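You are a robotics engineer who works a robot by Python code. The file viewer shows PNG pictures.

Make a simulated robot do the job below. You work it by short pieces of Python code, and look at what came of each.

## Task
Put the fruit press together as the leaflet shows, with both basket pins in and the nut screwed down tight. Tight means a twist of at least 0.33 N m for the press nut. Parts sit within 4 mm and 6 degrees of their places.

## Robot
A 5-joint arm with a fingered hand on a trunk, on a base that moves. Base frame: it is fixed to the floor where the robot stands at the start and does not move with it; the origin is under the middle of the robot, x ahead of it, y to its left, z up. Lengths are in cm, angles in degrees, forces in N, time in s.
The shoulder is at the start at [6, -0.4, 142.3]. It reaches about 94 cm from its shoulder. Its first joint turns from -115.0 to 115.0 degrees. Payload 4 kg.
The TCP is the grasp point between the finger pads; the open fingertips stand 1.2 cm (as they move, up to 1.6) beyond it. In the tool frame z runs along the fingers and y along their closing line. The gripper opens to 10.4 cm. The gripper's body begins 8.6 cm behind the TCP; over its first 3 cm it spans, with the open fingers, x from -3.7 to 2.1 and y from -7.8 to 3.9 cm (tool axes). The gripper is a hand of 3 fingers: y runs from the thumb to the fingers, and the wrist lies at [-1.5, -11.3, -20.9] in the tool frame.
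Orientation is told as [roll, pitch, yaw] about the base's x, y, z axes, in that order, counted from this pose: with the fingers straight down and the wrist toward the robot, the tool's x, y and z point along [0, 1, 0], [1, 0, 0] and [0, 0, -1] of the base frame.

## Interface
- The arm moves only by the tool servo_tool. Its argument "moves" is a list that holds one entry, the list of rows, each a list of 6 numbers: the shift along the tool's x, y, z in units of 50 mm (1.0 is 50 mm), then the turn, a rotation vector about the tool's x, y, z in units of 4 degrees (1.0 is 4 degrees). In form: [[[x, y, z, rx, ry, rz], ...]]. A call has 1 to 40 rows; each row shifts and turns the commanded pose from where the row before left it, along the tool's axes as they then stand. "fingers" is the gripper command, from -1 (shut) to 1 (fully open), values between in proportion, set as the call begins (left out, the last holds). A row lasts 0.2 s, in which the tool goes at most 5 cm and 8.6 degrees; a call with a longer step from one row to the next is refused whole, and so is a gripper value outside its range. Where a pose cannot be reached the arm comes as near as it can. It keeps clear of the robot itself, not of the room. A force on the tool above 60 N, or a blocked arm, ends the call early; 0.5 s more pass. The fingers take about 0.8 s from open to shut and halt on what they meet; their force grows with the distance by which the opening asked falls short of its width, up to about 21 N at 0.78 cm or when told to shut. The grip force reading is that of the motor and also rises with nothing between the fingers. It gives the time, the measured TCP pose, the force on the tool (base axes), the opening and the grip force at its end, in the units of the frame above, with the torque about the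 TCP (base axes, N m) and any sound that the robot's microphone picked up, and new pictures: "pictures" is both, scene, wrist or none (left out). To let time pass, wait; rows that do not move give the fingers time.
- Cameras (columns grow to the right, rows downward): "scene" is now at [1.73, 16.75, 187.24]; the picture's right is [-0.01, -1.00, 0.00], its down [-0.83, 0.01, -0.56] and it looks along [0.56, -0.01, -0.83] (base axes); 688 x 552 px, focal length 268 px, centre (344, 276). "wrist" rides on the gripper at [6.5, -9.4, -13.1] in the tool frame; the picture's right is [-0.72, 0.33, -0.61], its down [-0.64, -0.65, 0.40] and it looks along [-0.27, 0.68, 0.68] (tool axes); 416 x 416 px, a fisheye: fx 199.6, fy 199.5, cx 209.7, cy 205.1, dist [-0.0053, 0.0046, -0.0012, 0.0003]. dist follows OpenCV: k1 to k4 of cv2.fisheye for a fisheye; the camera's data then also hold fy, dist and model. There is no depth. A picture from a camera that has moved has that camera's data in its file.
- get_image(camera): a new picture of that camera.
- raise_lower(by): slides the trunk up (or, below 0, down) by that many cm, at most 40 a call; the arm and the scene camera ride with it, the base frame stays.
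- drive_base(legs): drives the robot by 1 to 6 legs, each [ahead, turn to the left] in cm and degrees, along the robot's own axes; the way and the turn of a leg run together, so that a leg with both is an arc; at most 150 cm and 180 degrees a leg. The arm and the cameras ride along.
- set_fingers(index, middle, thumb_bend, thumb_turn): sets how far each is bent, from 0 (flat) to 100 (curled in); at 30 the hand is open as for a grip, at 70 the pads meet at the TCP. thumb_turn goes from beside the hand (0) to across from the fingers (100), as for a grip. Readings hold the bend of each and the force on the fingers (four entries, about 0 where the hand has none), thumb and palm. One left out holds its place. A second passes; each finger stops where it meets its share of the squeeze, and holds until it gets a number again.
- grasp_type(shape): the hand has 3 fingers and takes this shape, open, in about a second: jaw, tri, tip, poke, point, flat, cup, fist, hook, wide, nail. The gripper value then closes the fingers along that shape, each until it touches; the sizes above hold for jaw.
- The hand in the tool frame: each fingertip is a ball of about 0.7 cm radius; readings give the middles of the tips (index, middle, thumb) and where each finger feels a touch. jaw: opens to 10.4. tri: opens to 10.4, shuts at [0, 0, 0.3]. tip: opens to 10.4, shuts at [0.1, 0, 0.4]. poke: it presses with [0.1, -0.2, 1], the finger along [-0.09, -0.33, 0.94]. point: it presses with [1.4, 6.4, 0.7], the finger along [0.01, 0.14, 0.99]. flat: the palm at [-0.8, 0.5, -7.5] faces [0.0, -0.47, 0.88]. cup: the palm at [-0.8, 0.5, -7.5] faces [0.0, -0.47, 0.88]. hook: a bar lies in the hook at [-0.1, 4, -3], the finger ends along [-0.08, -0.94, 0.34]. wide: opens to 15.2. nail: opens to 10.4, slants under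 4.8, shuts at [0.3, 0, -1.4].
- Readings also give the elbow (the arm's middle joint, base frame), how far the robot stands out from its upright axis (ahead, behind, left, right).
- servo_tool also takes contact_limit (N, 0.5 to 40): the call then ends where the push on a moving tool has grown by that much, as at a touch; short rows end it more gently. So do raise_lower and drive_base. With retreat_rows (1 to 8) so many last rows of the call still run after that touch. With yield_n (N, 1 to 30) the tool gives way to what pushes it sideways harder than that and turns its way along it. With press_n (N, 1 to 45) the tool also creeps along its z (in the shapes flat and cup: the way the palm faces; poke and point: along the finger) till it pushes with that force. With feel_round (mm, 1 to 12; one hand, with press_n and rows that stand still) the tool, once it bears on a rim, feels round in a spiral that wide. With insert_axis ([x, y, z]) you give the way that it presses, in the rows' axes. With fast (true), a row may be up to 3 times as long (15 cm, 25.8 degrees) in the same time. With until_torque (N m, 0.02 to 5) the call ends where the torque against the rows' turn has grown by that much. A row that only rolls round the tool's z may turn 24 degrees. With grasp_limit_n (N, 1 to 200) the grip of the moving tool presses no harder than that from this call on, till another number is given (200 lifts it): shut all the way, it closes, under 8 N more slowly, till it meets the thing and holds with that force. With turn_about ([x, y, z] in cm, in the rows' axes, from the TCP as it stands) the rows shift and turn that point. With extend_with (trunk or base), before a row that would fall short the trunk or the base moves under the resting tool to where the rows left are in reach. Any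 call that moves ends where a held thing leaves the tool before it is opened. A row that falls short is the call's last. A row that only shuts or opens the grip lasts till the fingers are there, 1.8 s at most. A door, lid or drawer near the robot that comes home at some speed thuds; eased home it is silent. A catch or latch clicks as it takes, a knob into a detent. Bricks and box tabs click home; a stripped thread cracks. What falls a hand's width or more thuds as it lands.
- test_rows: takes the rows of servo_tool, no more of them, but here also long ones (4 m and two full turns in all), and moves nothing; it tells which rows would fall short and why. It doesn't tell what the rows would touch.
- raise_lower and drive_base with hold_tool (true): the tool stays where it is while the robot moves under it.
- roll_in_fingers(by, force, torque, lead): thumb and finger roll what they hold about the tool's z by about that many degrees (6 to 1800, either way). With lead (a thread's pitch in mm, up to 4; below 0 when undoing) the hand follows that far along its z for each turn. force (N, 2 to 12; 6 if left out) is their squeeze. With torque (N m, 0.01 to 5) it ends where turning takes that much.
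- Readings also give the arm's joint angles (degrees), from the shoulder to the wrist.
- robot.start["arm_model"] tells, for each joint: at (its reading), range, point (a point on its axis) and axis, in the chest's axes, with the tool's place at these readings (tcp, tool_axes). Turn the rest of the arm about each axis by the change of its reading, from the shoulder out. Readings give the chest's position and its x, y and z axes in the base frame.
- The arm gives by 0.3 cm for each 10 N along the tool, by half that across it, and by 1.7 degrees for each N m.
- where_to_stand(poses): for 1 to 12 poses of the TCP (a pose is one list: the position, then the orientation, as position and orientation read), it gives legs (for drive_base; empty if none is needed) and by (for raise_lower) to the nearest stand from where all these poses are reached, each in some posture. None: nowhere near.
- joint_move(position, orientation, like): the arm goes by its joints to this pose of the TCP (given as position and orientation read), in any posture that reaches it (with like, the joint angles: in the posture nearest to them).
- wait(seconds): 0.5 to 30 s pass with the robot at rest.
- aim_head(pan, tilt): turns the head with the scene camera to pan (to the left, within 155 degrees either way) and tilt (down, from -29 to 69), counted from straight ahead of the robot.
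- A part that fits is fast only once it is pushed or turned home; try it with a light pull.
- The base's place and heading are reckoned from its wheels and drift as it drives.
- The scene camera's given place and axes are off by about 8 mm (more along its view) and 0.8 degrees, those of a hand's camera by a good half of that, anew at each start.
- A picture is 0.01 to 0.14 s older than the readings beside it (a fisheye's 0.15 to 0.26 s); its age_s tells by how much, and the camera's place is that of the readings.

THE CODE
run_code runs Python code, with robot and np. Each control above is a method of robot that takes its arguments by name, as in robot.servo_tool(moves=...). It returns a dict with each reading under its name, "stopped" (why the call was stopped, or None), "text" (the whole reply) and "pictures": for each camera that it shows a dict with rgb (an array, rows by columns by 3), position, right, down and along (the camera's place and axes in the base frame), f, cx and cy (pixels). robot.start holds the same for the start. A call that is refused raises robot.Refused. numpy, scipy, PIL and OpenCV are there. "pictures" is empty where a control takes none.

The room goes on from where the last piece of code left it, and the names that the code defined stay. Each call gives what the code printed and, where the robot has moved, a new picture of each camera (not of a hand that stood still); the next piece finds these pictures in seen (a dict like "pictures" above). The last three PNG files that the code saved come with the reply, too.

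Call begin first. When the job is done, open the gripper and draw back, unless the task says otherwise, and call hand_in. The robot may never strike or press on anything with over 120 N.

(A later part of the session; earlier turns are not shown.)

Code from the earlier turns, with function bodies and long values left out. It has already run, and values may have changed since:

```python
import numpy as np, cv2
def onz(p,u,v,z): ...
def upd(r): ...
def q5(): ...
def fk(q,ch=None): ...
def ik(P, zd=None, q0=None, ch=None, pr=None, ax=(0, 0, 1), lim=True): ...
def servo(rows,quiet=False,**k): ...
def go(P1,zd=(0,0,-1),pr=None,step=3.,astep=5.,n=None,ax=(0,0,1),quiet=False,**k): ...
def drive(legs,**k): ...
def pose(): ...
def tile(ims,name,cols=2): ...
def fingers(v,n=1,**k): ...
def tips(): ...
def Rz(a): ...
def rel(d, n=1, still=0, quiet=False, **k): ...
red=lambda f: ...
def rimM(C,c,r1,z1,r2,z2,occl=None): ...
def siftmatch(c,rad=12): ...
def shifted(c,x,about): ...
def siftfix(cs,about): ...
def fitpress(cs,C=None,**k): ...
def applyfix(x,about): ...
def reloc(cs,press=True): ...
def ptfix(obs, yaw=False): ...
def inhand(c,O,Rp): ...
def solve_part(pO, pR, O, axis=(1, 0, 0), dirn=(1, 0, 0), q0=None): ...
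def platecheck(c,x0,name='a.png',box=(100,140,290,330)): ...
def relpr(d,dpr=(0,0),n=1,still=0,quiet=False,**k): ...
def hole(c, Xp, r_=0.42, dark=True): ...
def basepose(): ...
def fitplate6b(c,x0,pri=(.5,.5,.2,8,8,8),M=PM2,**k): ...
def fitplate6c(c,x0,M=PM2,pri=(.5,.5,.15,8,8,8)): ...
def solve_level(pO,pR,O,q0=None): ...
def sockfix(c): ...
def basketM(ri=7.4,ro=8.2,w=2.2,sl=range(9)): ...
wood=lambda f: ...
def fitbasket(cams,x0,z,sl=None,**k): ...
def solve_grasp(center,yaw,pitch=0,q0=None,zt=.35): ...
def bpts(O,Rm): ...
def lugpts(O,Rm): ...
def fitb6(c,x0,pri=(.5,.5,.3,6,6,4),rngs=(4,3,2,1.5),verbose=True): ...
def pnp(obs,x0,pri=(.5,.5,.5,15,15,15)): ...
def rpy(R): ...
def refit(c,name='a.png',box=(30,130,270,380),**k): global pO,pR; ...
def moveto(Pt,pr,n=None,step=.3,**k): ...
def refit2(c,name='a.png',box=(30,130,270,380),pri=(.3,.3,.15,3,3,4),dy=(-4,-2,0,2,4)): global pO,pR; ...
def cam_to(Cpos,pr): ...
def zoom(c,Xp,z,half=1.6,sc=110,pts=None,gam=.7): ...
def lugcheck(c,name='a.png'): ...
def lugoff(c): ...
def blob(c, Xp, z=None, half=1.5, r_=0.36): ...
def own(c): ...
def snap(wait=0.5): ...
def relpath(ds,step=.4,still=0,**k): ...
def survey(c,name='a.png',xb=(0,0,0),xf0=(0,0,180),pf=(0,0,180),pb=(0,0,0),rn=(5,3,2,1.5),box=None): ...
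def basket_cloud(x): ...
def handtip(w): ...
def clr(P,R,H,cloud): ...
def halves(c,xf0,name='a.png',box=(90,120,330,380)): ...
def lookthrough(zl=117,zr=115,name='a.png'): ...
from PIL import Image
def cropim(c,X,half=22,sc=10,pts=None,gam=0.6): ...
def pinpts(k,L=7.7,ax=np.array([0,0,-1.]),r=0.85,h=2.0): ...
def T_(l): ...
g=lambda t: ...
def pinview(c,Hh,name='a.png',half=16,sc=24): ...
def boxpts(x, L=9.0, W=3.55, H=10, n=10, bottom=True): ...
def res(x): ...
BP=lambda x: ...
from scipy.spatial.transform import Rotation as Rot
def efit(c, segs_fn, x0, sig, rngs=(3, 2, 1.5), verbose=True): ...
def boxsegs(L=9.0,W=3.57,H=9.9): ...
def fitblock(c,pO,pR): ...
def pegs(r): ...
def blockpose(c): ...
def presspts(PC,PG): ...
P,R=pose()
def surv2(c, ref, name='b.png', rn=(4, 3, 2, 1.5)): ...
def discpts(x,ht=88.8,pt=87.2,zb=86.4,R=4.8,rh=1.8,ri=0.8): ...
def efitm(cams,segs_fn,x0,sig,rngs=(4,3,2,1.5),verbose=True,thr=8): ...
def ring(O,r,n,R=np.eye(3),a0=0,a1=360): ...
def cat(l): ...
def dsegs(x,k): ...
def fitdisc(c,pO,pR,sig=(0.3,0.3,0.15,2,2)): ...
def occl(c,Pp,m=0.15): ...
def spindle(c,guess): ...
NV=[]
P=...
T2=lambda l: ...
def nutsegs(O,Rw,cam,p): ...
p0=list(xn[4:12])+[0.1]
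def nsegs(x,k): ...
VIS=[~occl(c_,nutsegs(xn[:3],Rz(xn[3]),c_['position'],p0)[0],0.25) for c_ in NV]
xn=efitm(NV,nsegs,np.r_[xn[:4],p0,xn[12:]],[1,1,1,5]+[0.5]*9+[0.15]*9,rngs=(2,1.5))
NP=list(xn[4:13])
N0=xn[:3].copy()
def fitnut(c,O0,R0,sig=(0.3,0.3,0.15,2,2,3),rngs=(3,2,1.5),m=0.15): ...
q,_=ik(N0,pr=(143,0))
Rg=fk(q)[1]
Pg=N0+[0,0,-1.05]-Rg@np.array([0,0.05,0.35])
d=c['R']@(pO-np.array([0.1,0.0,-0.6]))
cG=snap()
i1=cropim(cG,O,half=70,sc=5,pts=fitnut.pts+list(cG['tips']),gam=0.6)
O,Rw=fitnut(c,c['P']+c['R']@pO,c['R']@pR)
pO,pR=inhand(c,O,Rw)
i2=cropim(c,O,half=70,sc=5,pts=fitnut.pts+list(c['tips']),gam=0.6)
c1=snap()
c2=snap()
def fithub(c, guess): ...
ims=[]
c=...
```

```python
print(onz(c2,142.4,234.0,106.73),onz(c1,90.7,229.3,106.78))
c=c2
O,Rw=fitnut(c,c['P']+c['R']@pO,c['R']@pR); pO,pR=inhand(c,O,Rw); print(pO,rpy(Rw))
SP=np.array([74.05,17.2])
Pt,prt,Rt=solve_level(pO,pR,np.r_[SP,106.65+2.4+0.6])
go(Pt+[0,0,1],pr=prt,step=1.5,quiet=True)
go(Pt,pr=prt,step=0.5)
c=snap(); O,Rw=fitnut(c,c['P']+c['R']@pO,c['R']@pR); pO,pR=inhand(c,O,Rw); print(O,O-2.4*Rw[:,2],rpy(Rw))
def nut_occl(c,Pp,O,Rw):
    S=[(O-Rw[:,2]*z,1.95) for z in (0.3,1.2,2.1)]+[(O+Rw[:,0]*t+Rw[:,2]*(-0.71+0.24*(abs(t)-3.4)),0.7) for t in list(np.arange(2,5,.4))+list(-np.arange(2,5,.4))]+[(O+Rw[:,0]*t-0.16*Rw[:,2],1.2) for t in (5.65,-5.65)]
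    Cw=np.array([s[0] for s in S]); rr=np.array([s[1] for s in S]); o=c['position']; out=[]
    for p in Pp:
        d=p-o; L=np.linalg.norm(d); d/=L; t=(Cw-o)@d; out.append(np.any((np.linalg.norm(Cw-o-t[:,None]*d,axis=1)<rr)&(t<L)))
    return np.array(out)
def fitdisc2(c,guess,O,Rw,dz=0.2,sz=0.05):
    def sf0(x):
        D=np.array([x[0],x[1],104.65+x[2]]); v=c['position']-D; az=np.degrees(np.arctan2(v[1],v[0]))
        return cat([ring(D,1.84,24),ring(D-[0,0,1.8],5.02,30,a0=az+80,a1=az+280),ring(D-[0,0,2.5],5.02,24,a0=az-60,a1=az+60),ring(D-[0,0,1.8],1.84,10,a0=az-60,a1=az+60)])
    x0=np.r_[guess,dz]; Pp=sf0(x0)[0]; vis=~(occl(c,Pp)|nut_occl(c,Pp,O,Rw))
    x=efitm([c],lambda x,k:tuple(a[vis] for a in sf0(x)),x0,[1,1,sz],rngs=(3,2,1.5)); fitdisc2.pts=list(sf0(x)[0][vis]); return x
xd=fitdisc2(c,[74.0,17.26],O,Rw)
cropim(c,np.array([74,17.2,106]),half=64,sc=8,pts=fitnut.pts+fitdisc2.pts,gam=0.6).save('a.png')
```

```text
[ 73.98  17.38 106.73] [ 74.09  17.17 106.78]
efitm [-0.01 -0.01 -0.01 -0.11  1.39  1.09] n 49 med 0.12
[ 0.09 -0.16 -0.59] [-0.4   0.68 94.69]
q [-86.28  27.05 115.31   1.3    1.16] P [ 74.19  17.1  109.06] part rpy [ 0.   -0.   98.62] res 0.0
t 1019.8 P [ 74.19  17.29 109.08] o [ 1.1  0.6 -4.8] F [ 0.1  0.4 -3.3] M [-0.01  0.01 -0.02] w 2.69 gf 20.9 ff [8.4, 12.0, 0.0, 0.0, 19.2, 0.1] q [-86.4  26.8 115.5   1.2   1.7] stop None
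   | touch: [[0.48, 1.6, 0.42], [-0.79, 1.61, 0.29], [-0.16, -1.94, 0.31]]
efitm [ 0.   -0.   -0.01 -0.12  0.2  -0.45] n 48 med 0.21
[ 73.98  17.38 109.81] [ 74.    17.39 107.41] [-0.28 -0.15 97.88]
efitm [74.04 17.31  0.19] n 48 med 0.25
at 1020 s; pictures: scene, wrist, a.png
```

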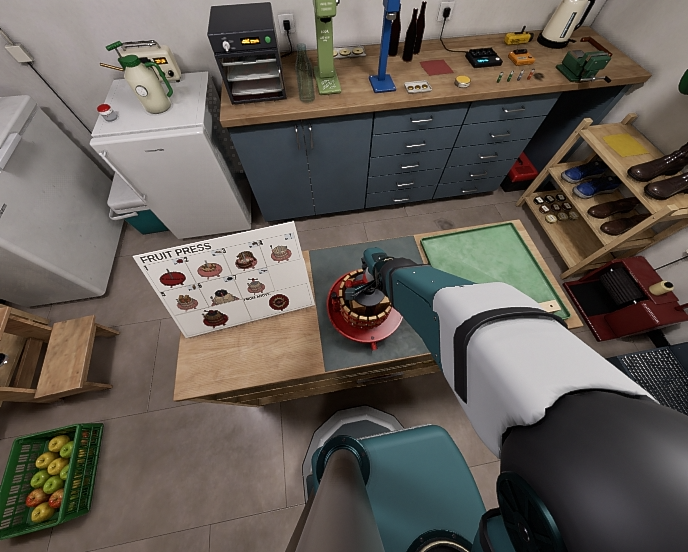

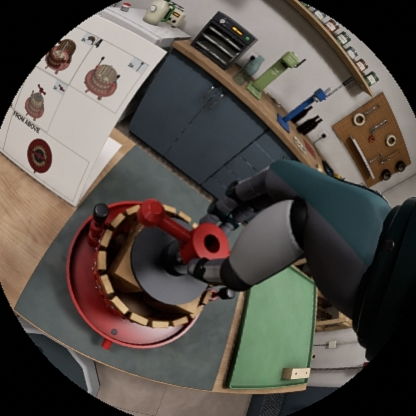

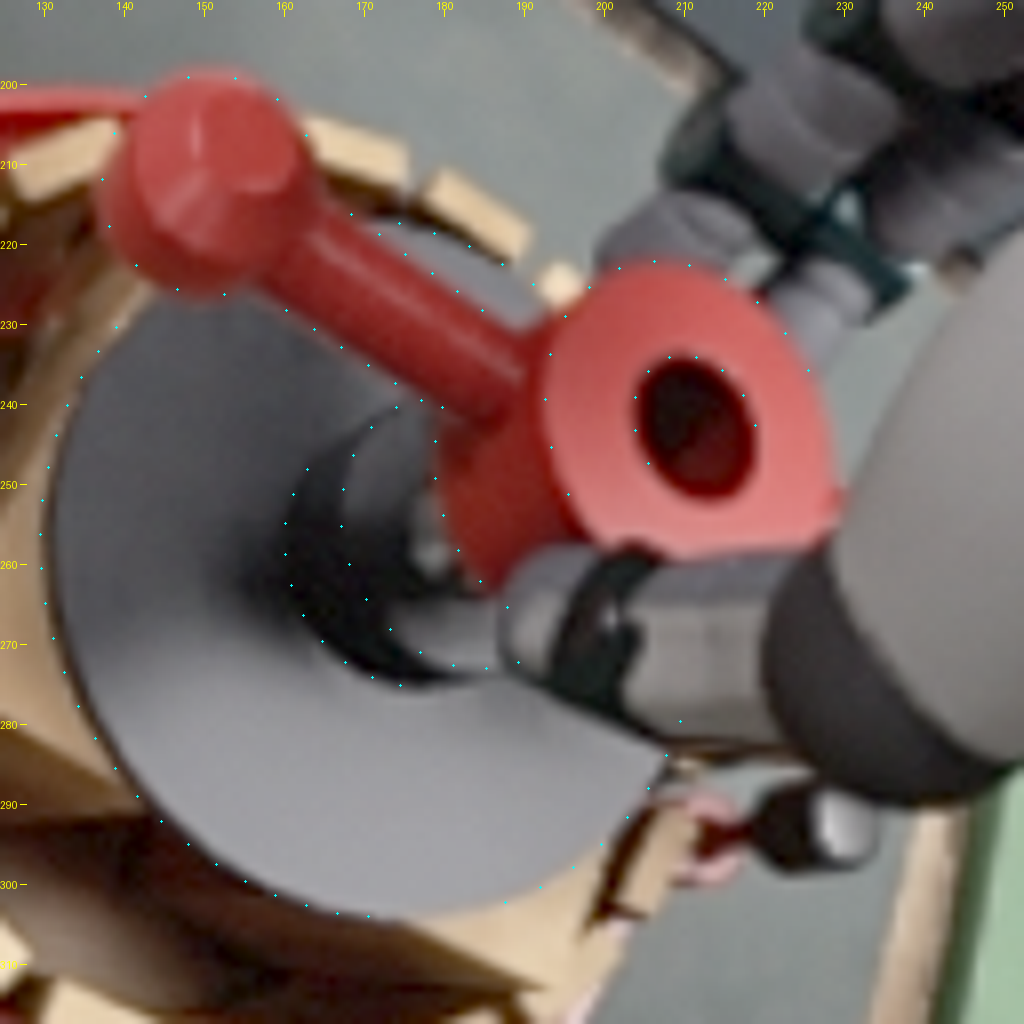

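```python
rel([0.06,-0.07,-0.15],n=1,still=1,quiet=True)
r=rel([0,0,-2.6],n=22,contact_limit=3.5)
r=servo([[0]*6]*4)
c=snap(); O,Rw=fitnut(c,c['P']+c['R']@pO,c['R']@pR); print(O,O-2.4*Rw[:,2],rpy(Rw))
xd=fitdisc2(c,[74.0,17.26],O,Rw)
cropim(c,np.array([74,17.2,106]),half=64,sc=8,pts=fitnut.pts+fitdisc2.pts,gam=0.6).save('a.png')
```

```text
t 1023.2 P [ 74.27  17.17 108.42] o [ 1.1  0.5 -4.7] F [-2.1 -0.2 -2. ] M [-0.02 -0.03  0.03] w 2.65 gf 21.3 ff [8.0, 10.5, 0.1, 0.0, 18.8, 0.0] q [-86.4  27.8 115.4   0.2   1.6] stop stopped in row 8: the force on the tool changed by as much as was asked; the commanded pose now lies on the row's line, as far along as the tool got
   | touch: [[0.62, 1.6, 0.42], [-0.91, 1.54, 0.41], [-0.03, -1.87, 0.3]]
   | stopped in row 8: the force on the tool changed by as much as was asked; the commanded pose now lies on the row's line, as far along as the tool got
t 1024.0 P [ 74.27  17.17 108.42] o [ 1.1  0.5 -4.7] F [-0.8 -0.3 -1.5] M [-0.02 -0.08  0.06] w 2.65 gf 20.7 ff [8.0, 10.6, 0.0, 0.1, 18.7, 0.0] q [-86.4  27.8 115.4   0.2   1.6] stop None
   | mean force: [-0.42, -0.89, -1.28]
   | touch: [[0.58, 1.66, 0.41], [-0.91, 1.54, 0.4], [-0.01, -1.89, 0.28]]
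efitm [ 0.03  0.11  0.07 -0.02 -0.45 -0.35] n 49 med 0.14
[ 74.02  17.47 108.94] [ 74.03  17.49 106.54] [-0.36 -0.48 97.6 ]
efitm [74.16 17.37 -0.02] n 50 med 0.21
at 1025 s; pictures: scene, wrist, a.png
```

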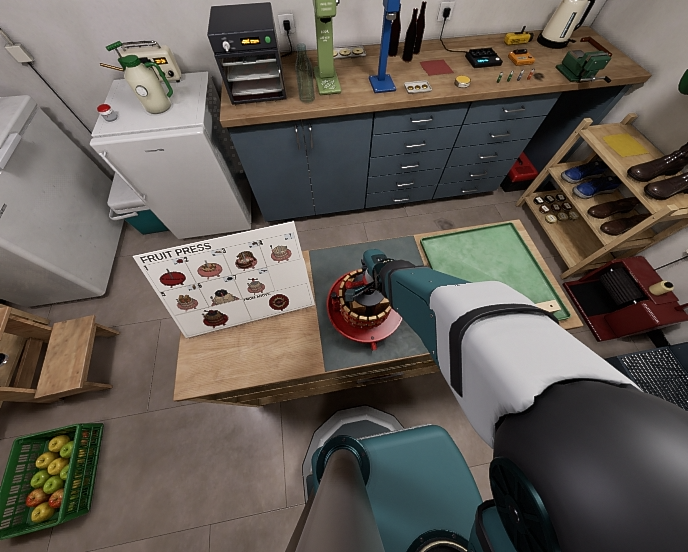

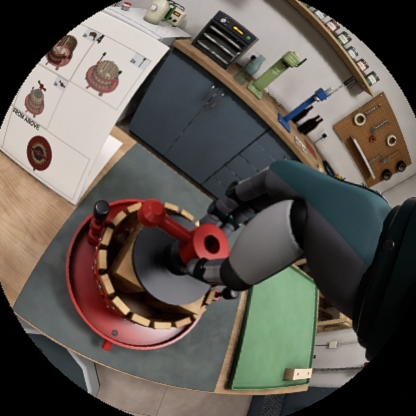

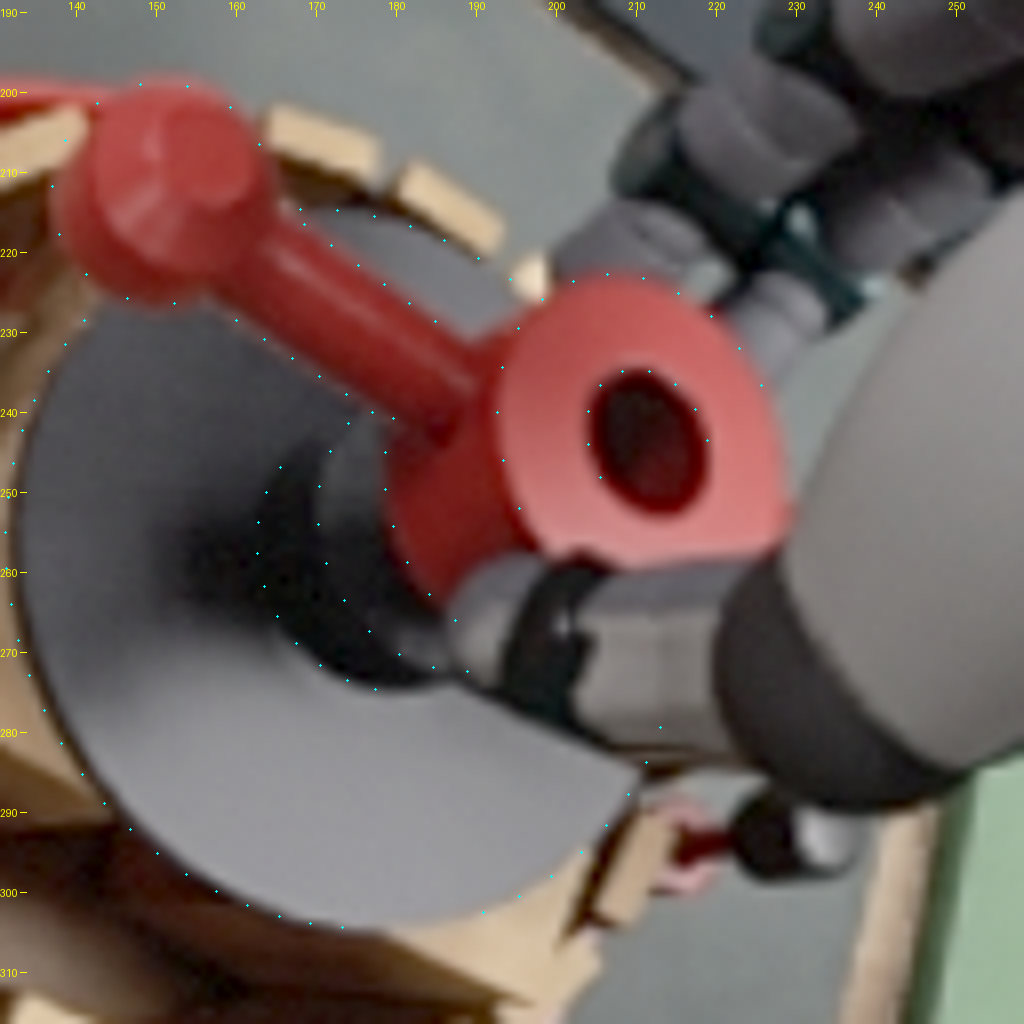

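```python
P0=pose()[0].copy()
for i in range(3):
    r=rel([0,0,-0.1],n=1,still=4)
c=snap(); O,Rw=fitnut(c,c['P']+c['R']@pO,c['R']@pR); print(O,O-2.4*Rw[:,2],rpy(Rw))
```

```text
t 1025.6 P [ 74.27  17.14 108.41] o [ 1.   0.5 -4.7] F [-1.   1.4  0.3] M [-0.02 -0.    0.06] w 2.65 gf 21.3 ff [8.4, 10.6, 0.0, 0.0, 18.9, 0.0] q [-86.4  27.9 115.4   0.2   1.6] stop None
   | mean force: [-1.02, 0.58, -0.44]
   | touch: [[0.63, 1.6, 0.38], [-0.89, 1.5, 0.41], [0.06, -1.82, 0.3]]
t 1026.7 P [ 74.27  17.14 108.39] o [ 1.   0.5 -4.7] F [-0.1  2.7  2.4] M [ 0.02 -0.04  0.03] w 2.65 gf 21.2 ff [9.2, 10.7, 0.0, 0.0, 19.3, 0.0] q [-86.4  27.9 115.4   0.1   1.6] stop None
   | mean force: [-0.93, 1.1, 2.44]
   | touch: [[0.6, 1.59, 0.37], [-0.71, 1.49, 0.37], [0.0, -1.9, 0.34]]
t 1027.9 P [ 74.27  17.14 108.38] o [ 1.1  0.4 -4.7] F [-1.3 -0.2  4.8] M [-0.05 -0.04 -0.04] w 2.66 gf 21.1 ff [8.6, 10.9, 0.0, 0.0, 19.7, 0.0] q [-86.4  28.  115.4   0.1   1.6] stop None
   | mean force: [-1.02, 0.05, 4.42]
   | touch: [[0.67, 1.53, 0.36], [-0.78, 1.47, 0.37], [0.05, -1.93, 0.33]]
efitm [-0.01  0.04  0.03 -0.1  -0.56 -0.85] n 50 med 0.15
[ 74.03  17.25 108.98] [ 74.05  17.27 106.58] [-0.48 -0.52 97.  ]
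at 1028 s; pictures: scene, wrist
```

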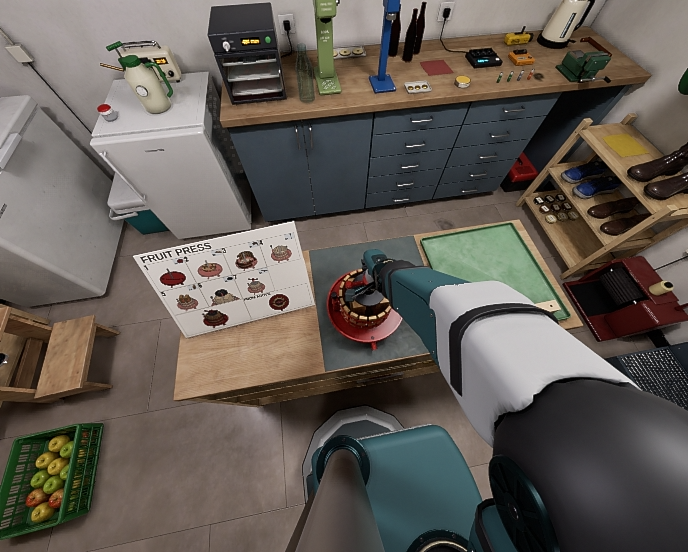

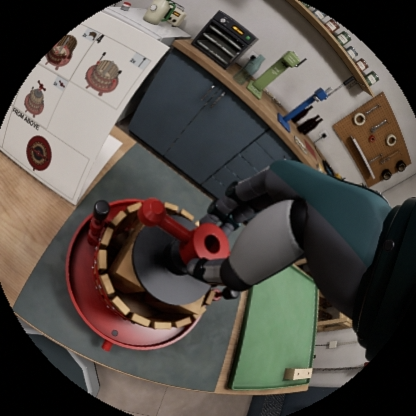

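```python
r=servo([[0]*6],quiet=True); print([k for k in r.keys()])
print(r['text'][:900])
```

```text
['stopped', 'text', 'time', 'position', 'orientation', 'contact_force', 'mean force', 'moment', 'grip_width', 'grasp_force', 'shape', 'bend', 'finger forces', 'fingertips', 'touch', 'joint angles', 'elbow', "joints allow a turn about the tool's z of", 'trunk travel left (down, up)', 'robot x, y, heading', 'stands out', 'chest position', 'chest axes', 'head pan, tilt', 'pictures']
time: 1028.7
position: [64.41, 41.68, 108.37]
orientation: [1.0, 0.4, 17.0]
contact_force: [-1.4, 0.1, 5.1]
mean force: [-1.59, 0.32, 4.58]
moment: [0.03, -0.05, -0.01]
grip_width: 2.65
grasp_force: 21.5
shape: tri
bend: [60.0, 61.0, 57.0, 100.0]
finger forces: [8.8, 11.5, 0.0, 0.0, 20.6, 0.0]
fingertips: [[0.91, 2.08, 0.48], [-0.86, 1.88, 0.32], [0.09, -2.38, 0.29]]
touch: [[0.67, 1.53, 0.46], [-0.72, 1.58, 0.27], [0.0, -1.9, 0.31]]
joint angles: [-86.4, 28.0, 0.0, 115.4, 0.0, 0.0, 1.6]
elbow: [31.2, 29.31, 155.61]
joints allow a turn about the tool's z of: [0.0, 0.0]
trunk travel left (down, up): [-78.6, 20.4]
robot x, y, heading: [10.88, 28.45, -68.0]
stands out: [28.6, 28.6, 60.3, 32.6]
chest position: [10.77, 28.59, 127.21]
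chest axes: [[0.374, -0.9274, 0.0002], [0.9274, 0.374, 0.0002], [-0.0003, 0.0001, 1.0]]
head pan, tilt: [79.9, 62.0]
at 1029 s; pictures: scene, wrist
```

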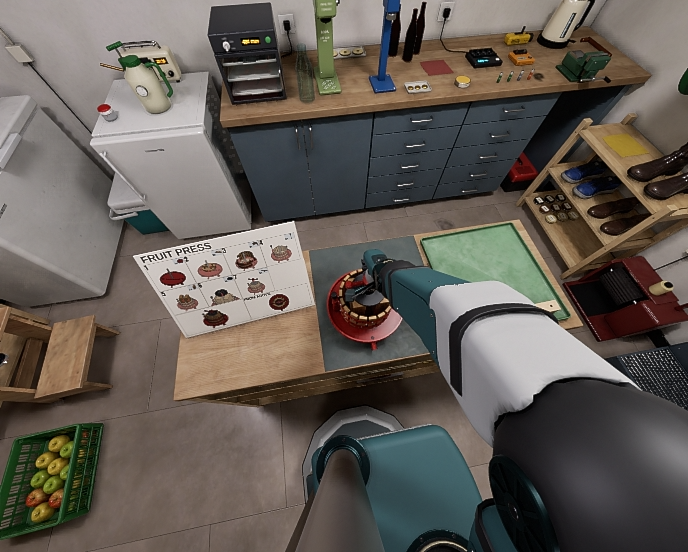

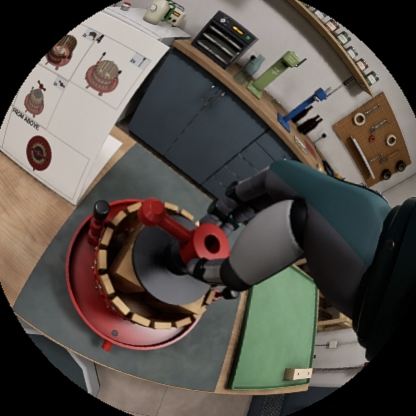

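```python
def FM(n=12):
    Fs=[];Ms=[]
    for i in range(n):
        r=servo([[0]*6],quiet=True); Fs.append(r.get('mean force',r['contact_force'])); Ms.append(r['moment'])
    a=basepose()[2]-r['robot x, y, heading'][2]; G=Rz(a)
    return G@np.mean(Fs,0),G@np.mean(Ms,0)
F1,M1=FM(16); print(F1,M1*100)
rel([0,0,0.6],n=2,still=1)
F0,M0=FM(16); print(F0,M0*100)
F=F1-F0; M=(M1-M0)*100; print(F,M)
z=-1.85
x=(z*F[0]-M[1])/F[2]; y=(M[0]+z*F[1])/F[2]; print('contact rel TCP',x,y,' nut axis rel TCP',(pose()[1]@pO)[:2])
```

```text
[-1.14  1.04  4.3 ] [ 0.15 -5.18 -0.38]
t 1034.2 P [ 74.27  17.16 108.44] o [ 1.   0.7 -4.8] F [-1.   2.2 -6.8] M [-0.03 -0.05 -0.01] w 2.69 gf 21.9 ff [8.7, 10.8, 0.0, 0.1, 19.7, 0.1] q [-86.4  27.7 115.5   0.5   1.7] stop None
   | touch: [[0.61, 1.57, 0.49], [-0.79, 1.5, 0.42], [-0.1, -1.92, 0.34]]
[-0.09 -0.09 -2.63] [ 0.12  0.29 -0.56]
[-1.05  1.13  6.93] [ 0.04 -5.47  0.19]
contact rel TCP 1.068454096616346 -0.29544212230077976  nut axis rel TCP [-0.14  0.1 ]
at 1039 s; pictures: scene, wrist
```

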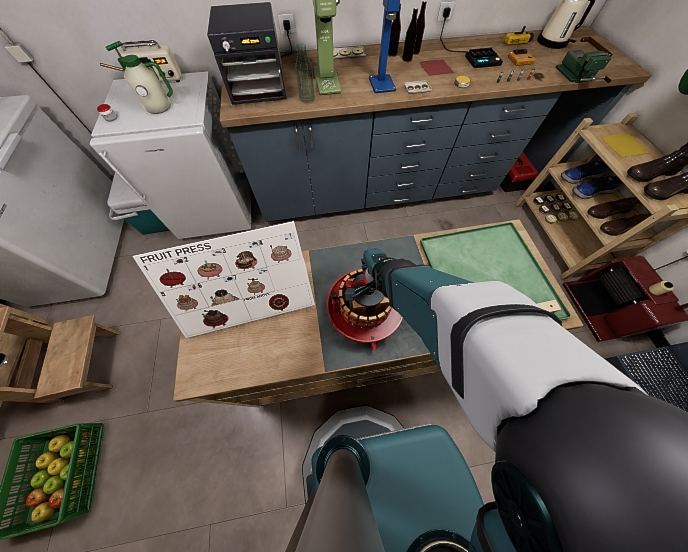

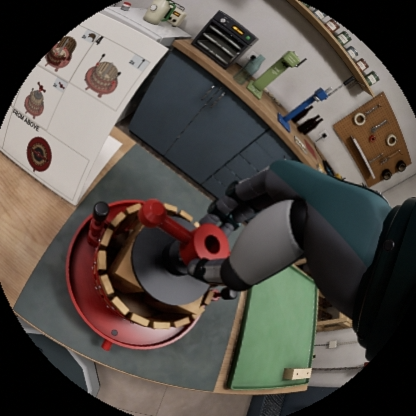

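```python
c=snap(); print(c['P'])
O,Rw=fitnut(c,c['P']+c['R']@pO,c['R']@pR); print(O,O-2.4*Rw[:,2],rpy(Rw)); pO,pR=inhand(c,O,Rw); print(pO)
xd=fitdisc2(c,[74.1,17.3],O,Rw,dz=0.1,sz=0.1)
cropim(c,np.array([74,17.2,106]),half=64,sc=8,pts=fitnut.pts+fitdisc2.pts,gam=0.6).save('a.png')
sc_=robot.get_image(camera='scene')['pictures']['scene']
Image.fromarray(sc_['rgb']).crop((330,240,410,340)).resize((800,1000),Image.BICUBIC).save('b.png')
```

```text
[ 74.27  17.32 108.72]
efitm [-0.05  0.05  0.01  0.04 -0.65 -0.08] n 49 med 0.15
[ 74.09  17.36 109.31] [ 74.09  17.39 106.91] [-0.28 -0.67 97.9 ]
[ 0.03 -0.19 -0.59]
efitm [74.14 17.33  0.11] n 47 med 0.23
at 1040 s; pictures: scene, wrist, a.png, b.png
```

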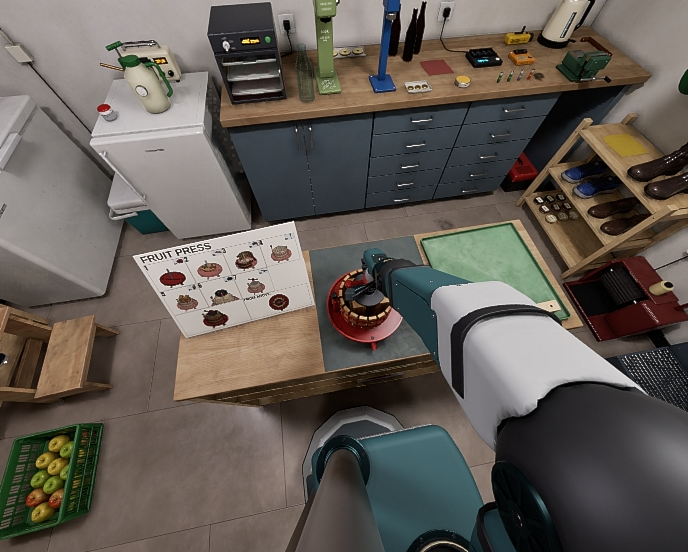

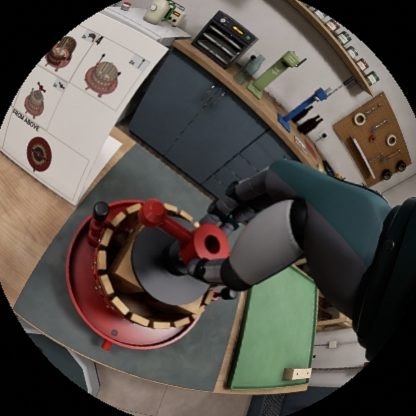

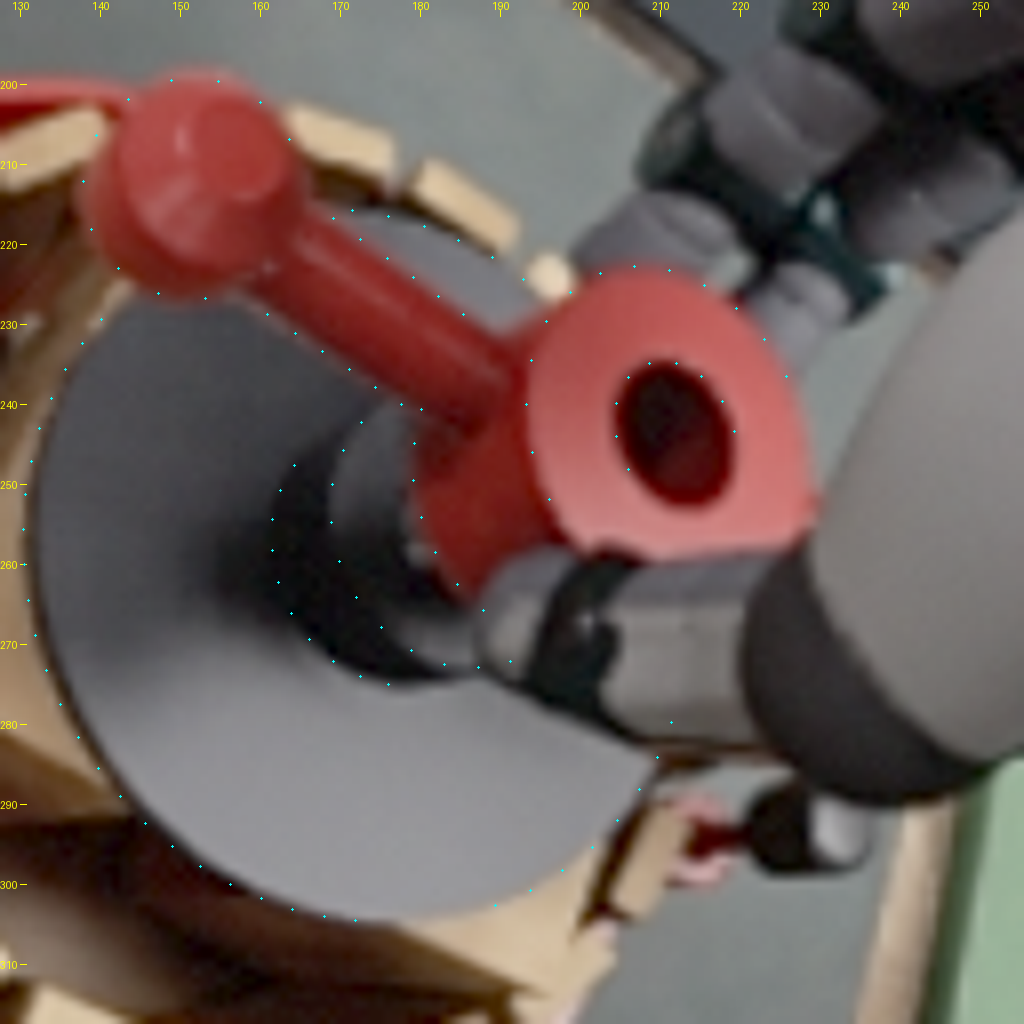

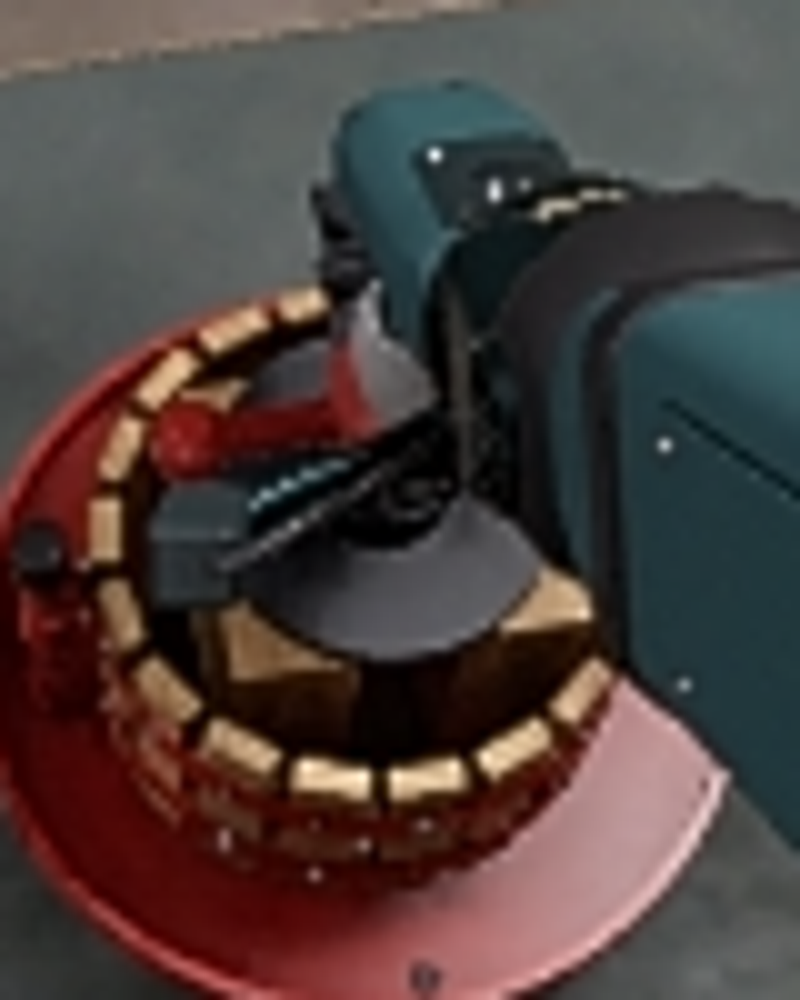

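```python
rel([0.06,-0.06,0],n=1,still=1,quiet=True)
r=rel([0,0,-1.2],n=14,contact_limit=3)
F,M=FM(5); print('seat',pose()[0],F-F0,(M-M0)*100)
for d in ([0.15,0],[-0.3,0],[0.15,0],[0,0.15],[0,-0.3],[0,0.15]):
    rel([d[0],d[1],0],n=2,still=1,quiet=True); F,M=FM(3); print(d,pose()[0],F-F0,(M-M0)*100)
```

```text
t 1041.9 P [ 74.21  17.23 108.44] o [ 0.9  0.6 -4.8] F [-2.8  0.9 -2.6] M [-0.01  0.01  0.01] w 2.72 gf 21.3 ff [8.2, 11.2, 0.0, 0.0, 20.5, 0.0] q [-86.4  27.8 115.3   0.4   1.6] stop stopped in row 6: the force on the tool changed by as much as was asked; the commanded pose now lies on the row's line, as far along as the tool got
   | touch: [[0.62, 1.6, 0.44], [-0.79, 1.53, 0.31], [0.03, -1.92, 0.23]]
   | stopped in row 6: the force on the tool changed by as much as was asked; the commanded pose now lies on the row's line, as far along as the tool got
seat [ 74.21  17.23 108.44] [-1.46  1.6   0.73] [ 0.7   2.83 -1.24]
[0.15, 0] [ 74.26  17.25 108.45] [-4.7   2.92  0.85] [ 0.01  1.81 -2.1 ]
[-0.3, 0] [ 74.18  17.2  108.49] [0.18 2.81 0.82] [ 2.55 -1.71 -0.1 ]
[0.15, 0] [ 74.2   17.21 108.49] [-0.78  2.52  0.64] [ 0.32 -0.1   2.56]
[0, 0.15] [ 74.21  17.25 108.43] [-1.83 -0.99  0.9 ] [-2.1  -1.65  0.23]
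[0, -0.3] [ 74.34  17.21 108.38] [-2.56  5.22  0.98] [ 1.68 -0.29 -0.1 ]
[0, 0.15] [ 74.35  17.26 108.34] [-3.46  2.52  1.79] [-1.91 -2.09 -3.77]
at 1054 s; pictures: scene, wrist
```

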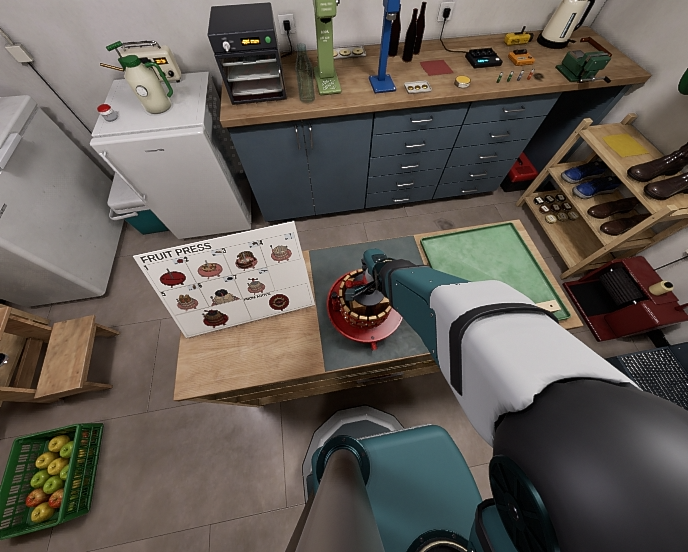

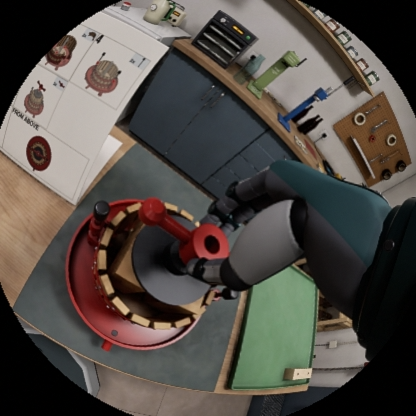

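```python
rel([-0.13,0.11,-0.08],n=2,still=1,quiet=True); F,M=FM(3); print(pose()[0],F-F0,(M-M0)*100)
c0=snap(); O0,R0=fitnut(c0,c0['P']+c0['R']@pO,c0['R']@pR); print(O0,rpy(R0))
r=servo([[0]*6]*4,fingers=-0.2)
c=snap(1.0); O,Rw=fitnut(c,O0,R0); print(O,rpy(Rw))
cropim(c,np.array([74,17.2,107]),half=64,sc=8,pts=fitnut.pts+list(c['tips']),gam=0.6).save('a.png')
```

```text
[ 74.21  17.21 108.34] [0.16 1.98 2.37] [-2.59 -6.48 -1.44]
efitm [0.05 0.06 0.08 0.07 0.12 0.63] n 48 med 0.14
[ 73.88  17.31 109.11] [-0.27 -0.48 98.55]
t 1057.8 P [ 74.17  17.23 108.27] o [ 0.8  0.5 -4.7] F [-0.1  0.2 -0.2] M [-0.    0.02  0.01] w 4.16 gf 0.1 ff [0.0, 0.1, 0.0, 0.1, 0.0, 0.0] q [-86.3  28.  115.4   0.1   1.6] stop None
   | mean force: [-0.01, 0.53, 0.31]
efitm [ 0.07 -0.11  0.02 -0.02 -0.34 -0.15] n 50 med 0.21
[ 73.98  17.4  109.13] [-0.29 -0.82 98.4 ]
at 1059 s; pictures: scene, wrist, a.png
```

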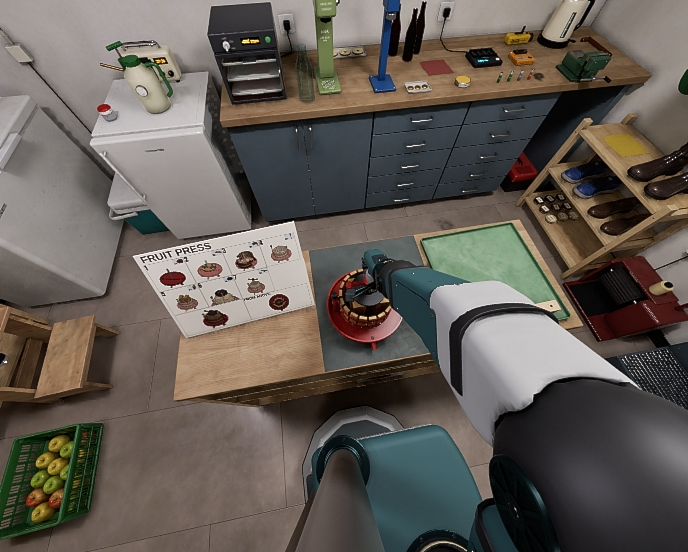

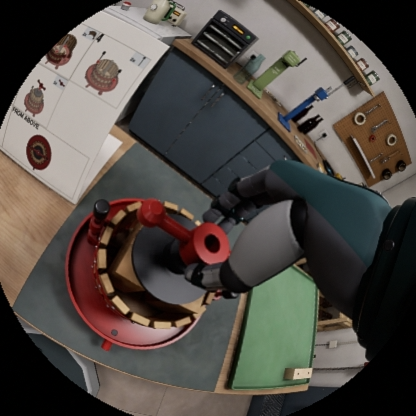

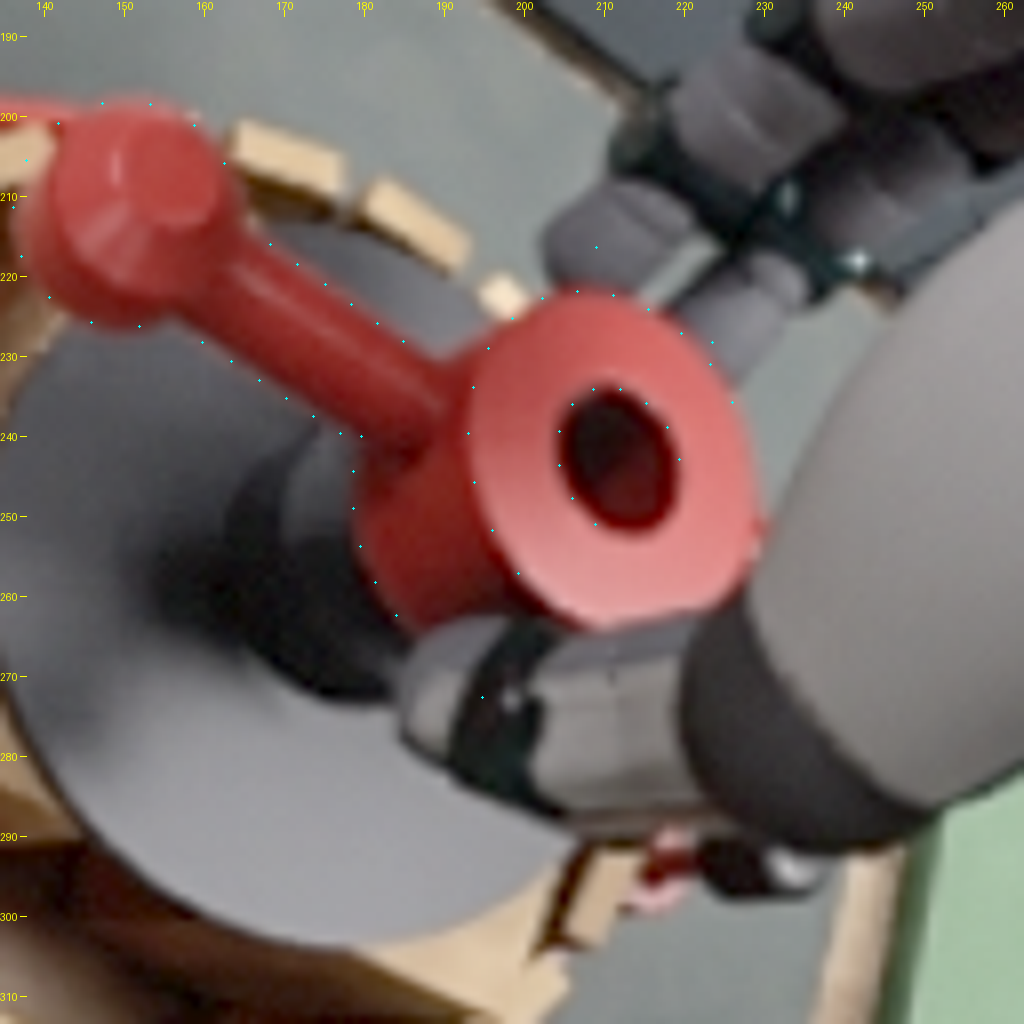

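```python
fingers(0.2,n=3)
rel([0,0,3.0],n=6,quiet=True,contact_limit=2.5)
go([77,9,115],pr=(143,0),quiet=True)
r=upd(robot.grasp_type(shape='poke')); print(r['fingertips'] if r else None)
P,R=pose(); print((tips()-P)@R)
c=snap(); O,Rw=fitnut(c,O,Rw); print(O,rpy(Rw))
Image.fromarray(c['rgb']).crop((40,120,340,360)).resize((1200,960),Image.BICUBIC).save('a.png')
```

```text
Traceback (most recent call last):
  File "code170", line 3, in <module>
    go([77,9,115],pr=(143,0),quiet=True)
    ~~^^^^^^^^^^^^^^^^^^^^^^^^^^^^^^^^^^
Refused: row 1 steps farther than a row can; nothing moved
at 1062 s; pictures: scene, wrist
```

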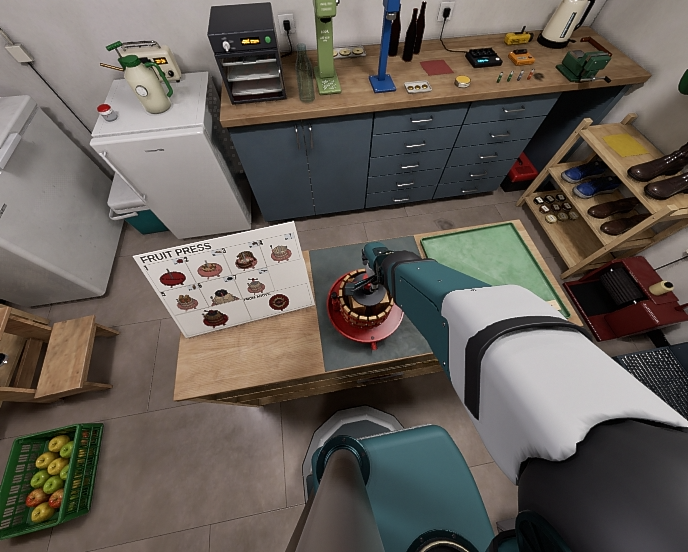

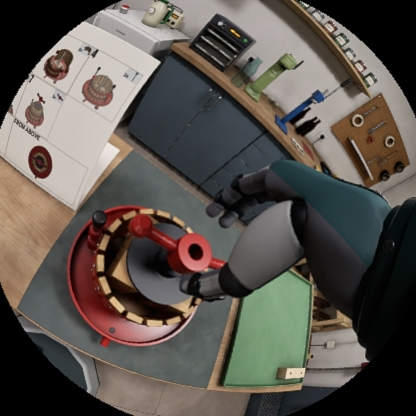

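```python
import types
def names(f):
    out=set()
    def rec(co):
        out.update(co.co_names)
        for k in co.co_consts:
            if isinstance(k,types.CodeType): rec(k)
    rec(f.__code__); return out
G=globals(); use={}
for n,f in list(G.items()):
    if isinstance(f,types.FunctionType) and f.__code__.co_filename.startswith('code'):
        for k in names(f):
            if k in G and not isinstance(G[k],(types.FunctionType,types.ModuleType)): use.setdefault(k,[]).append(n)
for k,v in use.items(): print(k,v[:8])
print(pose())
```

```text
Rot ['fk_chest', 'jpath', 'fixcam', 'Rgr', 'standfor', 'Rz', 'Rrpy', 'solve_part']
AM ['fk_chest']
S ['pose', 'chest', 'show', 'snap', 'tips', 'basepose']
GF ['pose', 'chest', 'show', 'fixcam', 'applyfix', 'basepose']
CP ['camat']
CR ['camat']
w ['camat']
LO ['viewopt']
x ['viewopt', 'viewopt2', 'standfor', 'prs', 'edgefit', 'siftfix', 'ptfix', 'solve_part']
HI ['viewopt']
Ln ['viewopt', 'viewopt2', 'clearance']
HP ['viewopt', 'viewopt2', 'clearance']
cost ['viewopt', 'standfor']
LA ['viewopt', 'viewopt2', 'clearance', 'rect']
K ['T']
robot ['drive', 'scene', '_snap']
Lu ['rect']
Lv ['rect']
TN ['T2W', 'W2T']
TU ['T2W', 'W2T']
par ['find']
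nV ['unpack']
CN ['res', 'boxsegs']
BV ['res']
o1 ['res']
o2 ['res']
r_ ['res', 'caps', 'handmodel', 'standfor', 'solve_part', 'solve_grasp', 'pnp', 'efit']
HE ['fixcam']
R0 ['Rgr']
PM ['plate_pts', 'fitplate']
PMfull ['fitplate6', 'platecheck']
c_ ['rimM', 'fitb6', 'ring', 'efit', 'efitm', 'nutsegs']
bf ['siftmatch']
mi ['siftmatch']
sift ['siftmatch']
md ['siftmatch']
MAPX ['siftmatch', 'siftfix']
C0 ['fitpress', 'reloc', 'ptfix', 'platecheck', 'sockfix', 'refit', 'refit2', 'survey']
RIM ['fitpress']
RC ['reloc', 'survey']
SL ['sockfix', 'lugcheck', 'lugoff', 'lookthrough']
SR ['sockfix', 'lookthrough']
BM ['fitbasket', 'bpts']
BM3 ['fitb6']
pR ['refit', 'refit2', 'Bh', 'blockpose']
pO ['refit', 'refit2', 'Bh', 'blockpose']
CPc ['cam_to', 'own']
SPc ['lookthrough']
CRc ['own']
cKDTree ['clr']
PV ['T_']
tp ['pinview']
BS ['fitblock']
DV ['dsegs']
pts ['fitdisc', 'fitnut', 'fithub', 'fitdisc2']
NV ['T2', 'nsegs']
VIS ['nsegs']
NP ['fitnut']
(array([ 74.25,  17.32, 111.26]), array([[-0.07, -1.  ,  0.  ],
       [ 1.  , -0.07, -0.03],
       [ 0.03,  0.  ,  1.  ]]))
at 1062 s; pictures: none, as the robot has not moved
```

```python
R0=np.array([[0,1,0],[1,0,0],[0,0,-1.]])
print(pose(),fk(q5()))
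assert np.abs(pose()[1]-fk(q5())[1]).max()<0.03
go([77,9,115],pr=(143,0),quiet=True)
r=robot.grasp_type(shape='poke'); upd(r); print(r['fingertips'],r['bend'])
c=snap(); O,Rw=fitnut(c,O,Rw); print(O,rpy(Rw))
Image.fromarray(c['rgb']).crop((40,120,340,360)).resize((1200,960),Image.BICUBIC).save('a.png')
```

```text
(array([ 74.25,  17.32, 111.26]), array([[ 0.08,  1.  , -0.01],
       [ 1.  , -0.08,  0.02],
       [ 0.02, -0.01, -1.  ]])) (array([ 74.3 ,  17.28, 111.25]), array([[ 0.08,  1.  , -0.01],
       [ 1.  , -0.08,  0.02],
       [ 0.02, -0.01, -1.  ]]))
[[0.22, 0.43, 0.45], [-0.89, -0.32, -4.2], [1.07, 0.05, -3.61]] [68.0, 90.0, 100.0, 93.0]
efitm [-0.22 -0.   -0.03  0.87 -0.3  -0.28] n 84 med 0.18
[ 74.01  17.18 109.1 ] [ 0.59 -1.12 98.12]
at 1065 s; pictures: scene, wrist, a.png
```

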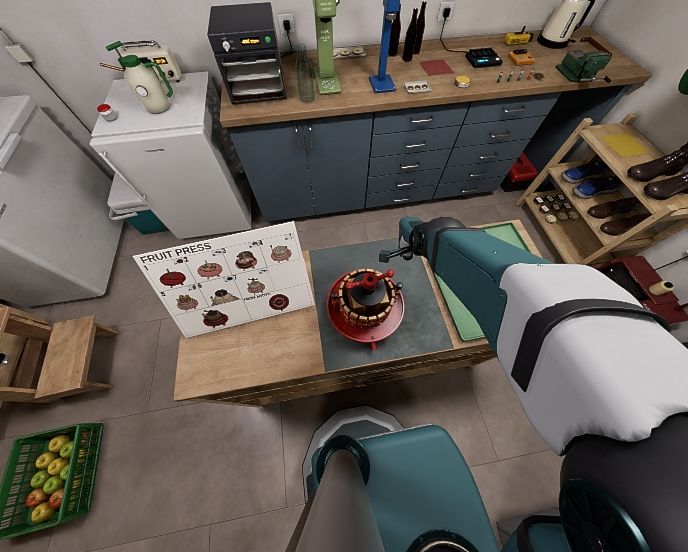

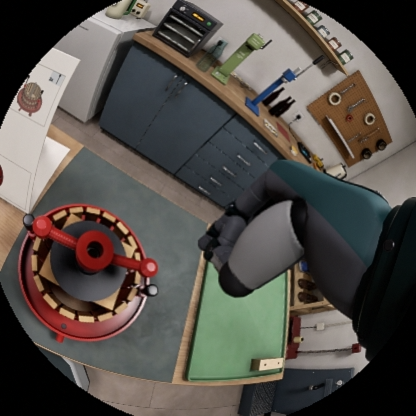

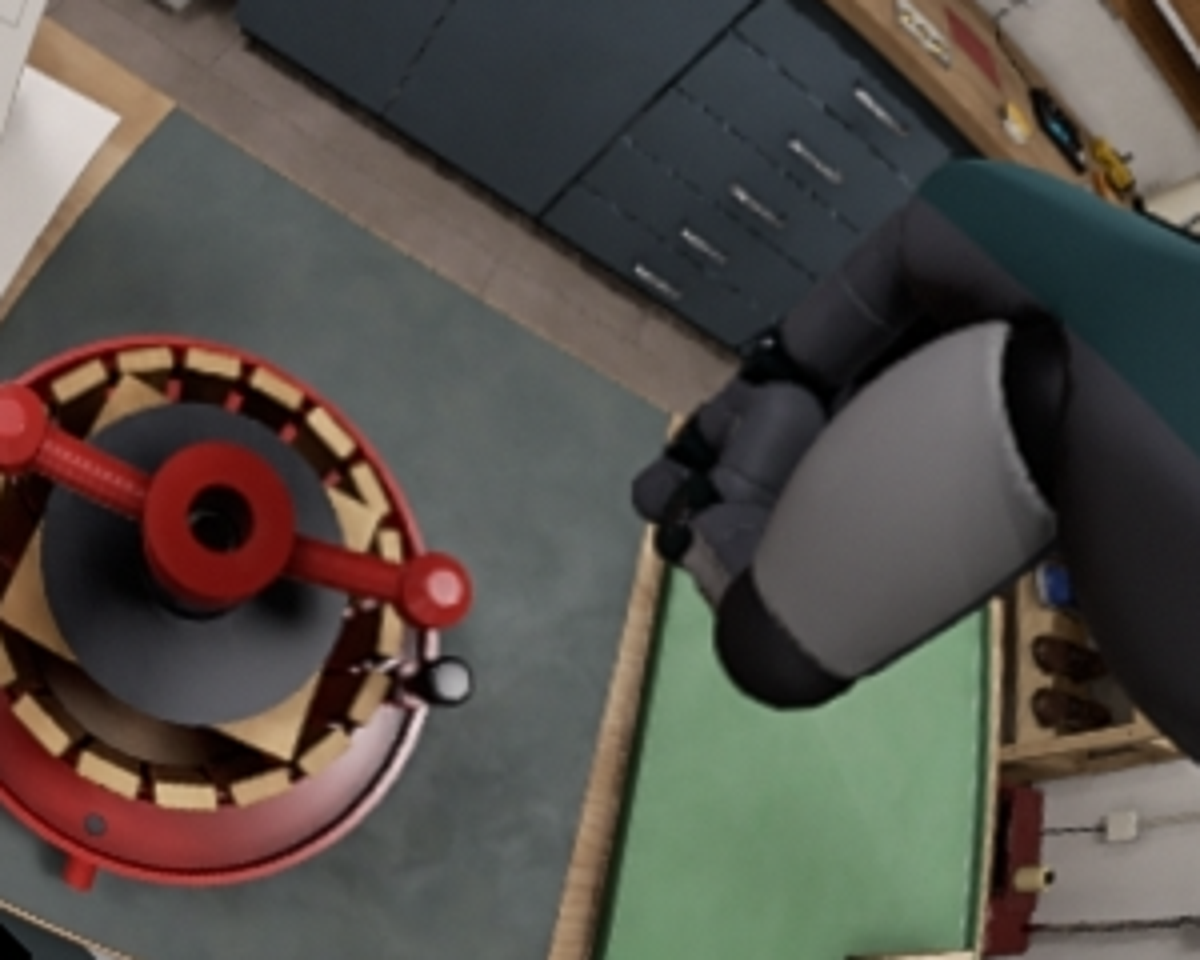

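```python
r=robot.set_fingers(middle=5,thumb_turn=0,thumb_bend=60); upd(r); print(r['fingertips'],r['bend'],r['finger forces'])
c=snap()
Image.fromarray(c['rgb']).resize((1040,1040),Image.BICUBIC).save('a.png')
```

```text
[[0.23, 0.09, 0.36], [-0.98, 0.72, -2.44], [2.79, -0.51, -1.49]] [71.0, 79.0, 60.0, 79.0] [0.1, 0.1, 0.1, 0.0, 0.0, 0.0]
at 1067 s; pictures: scene, wrist, a.png
```

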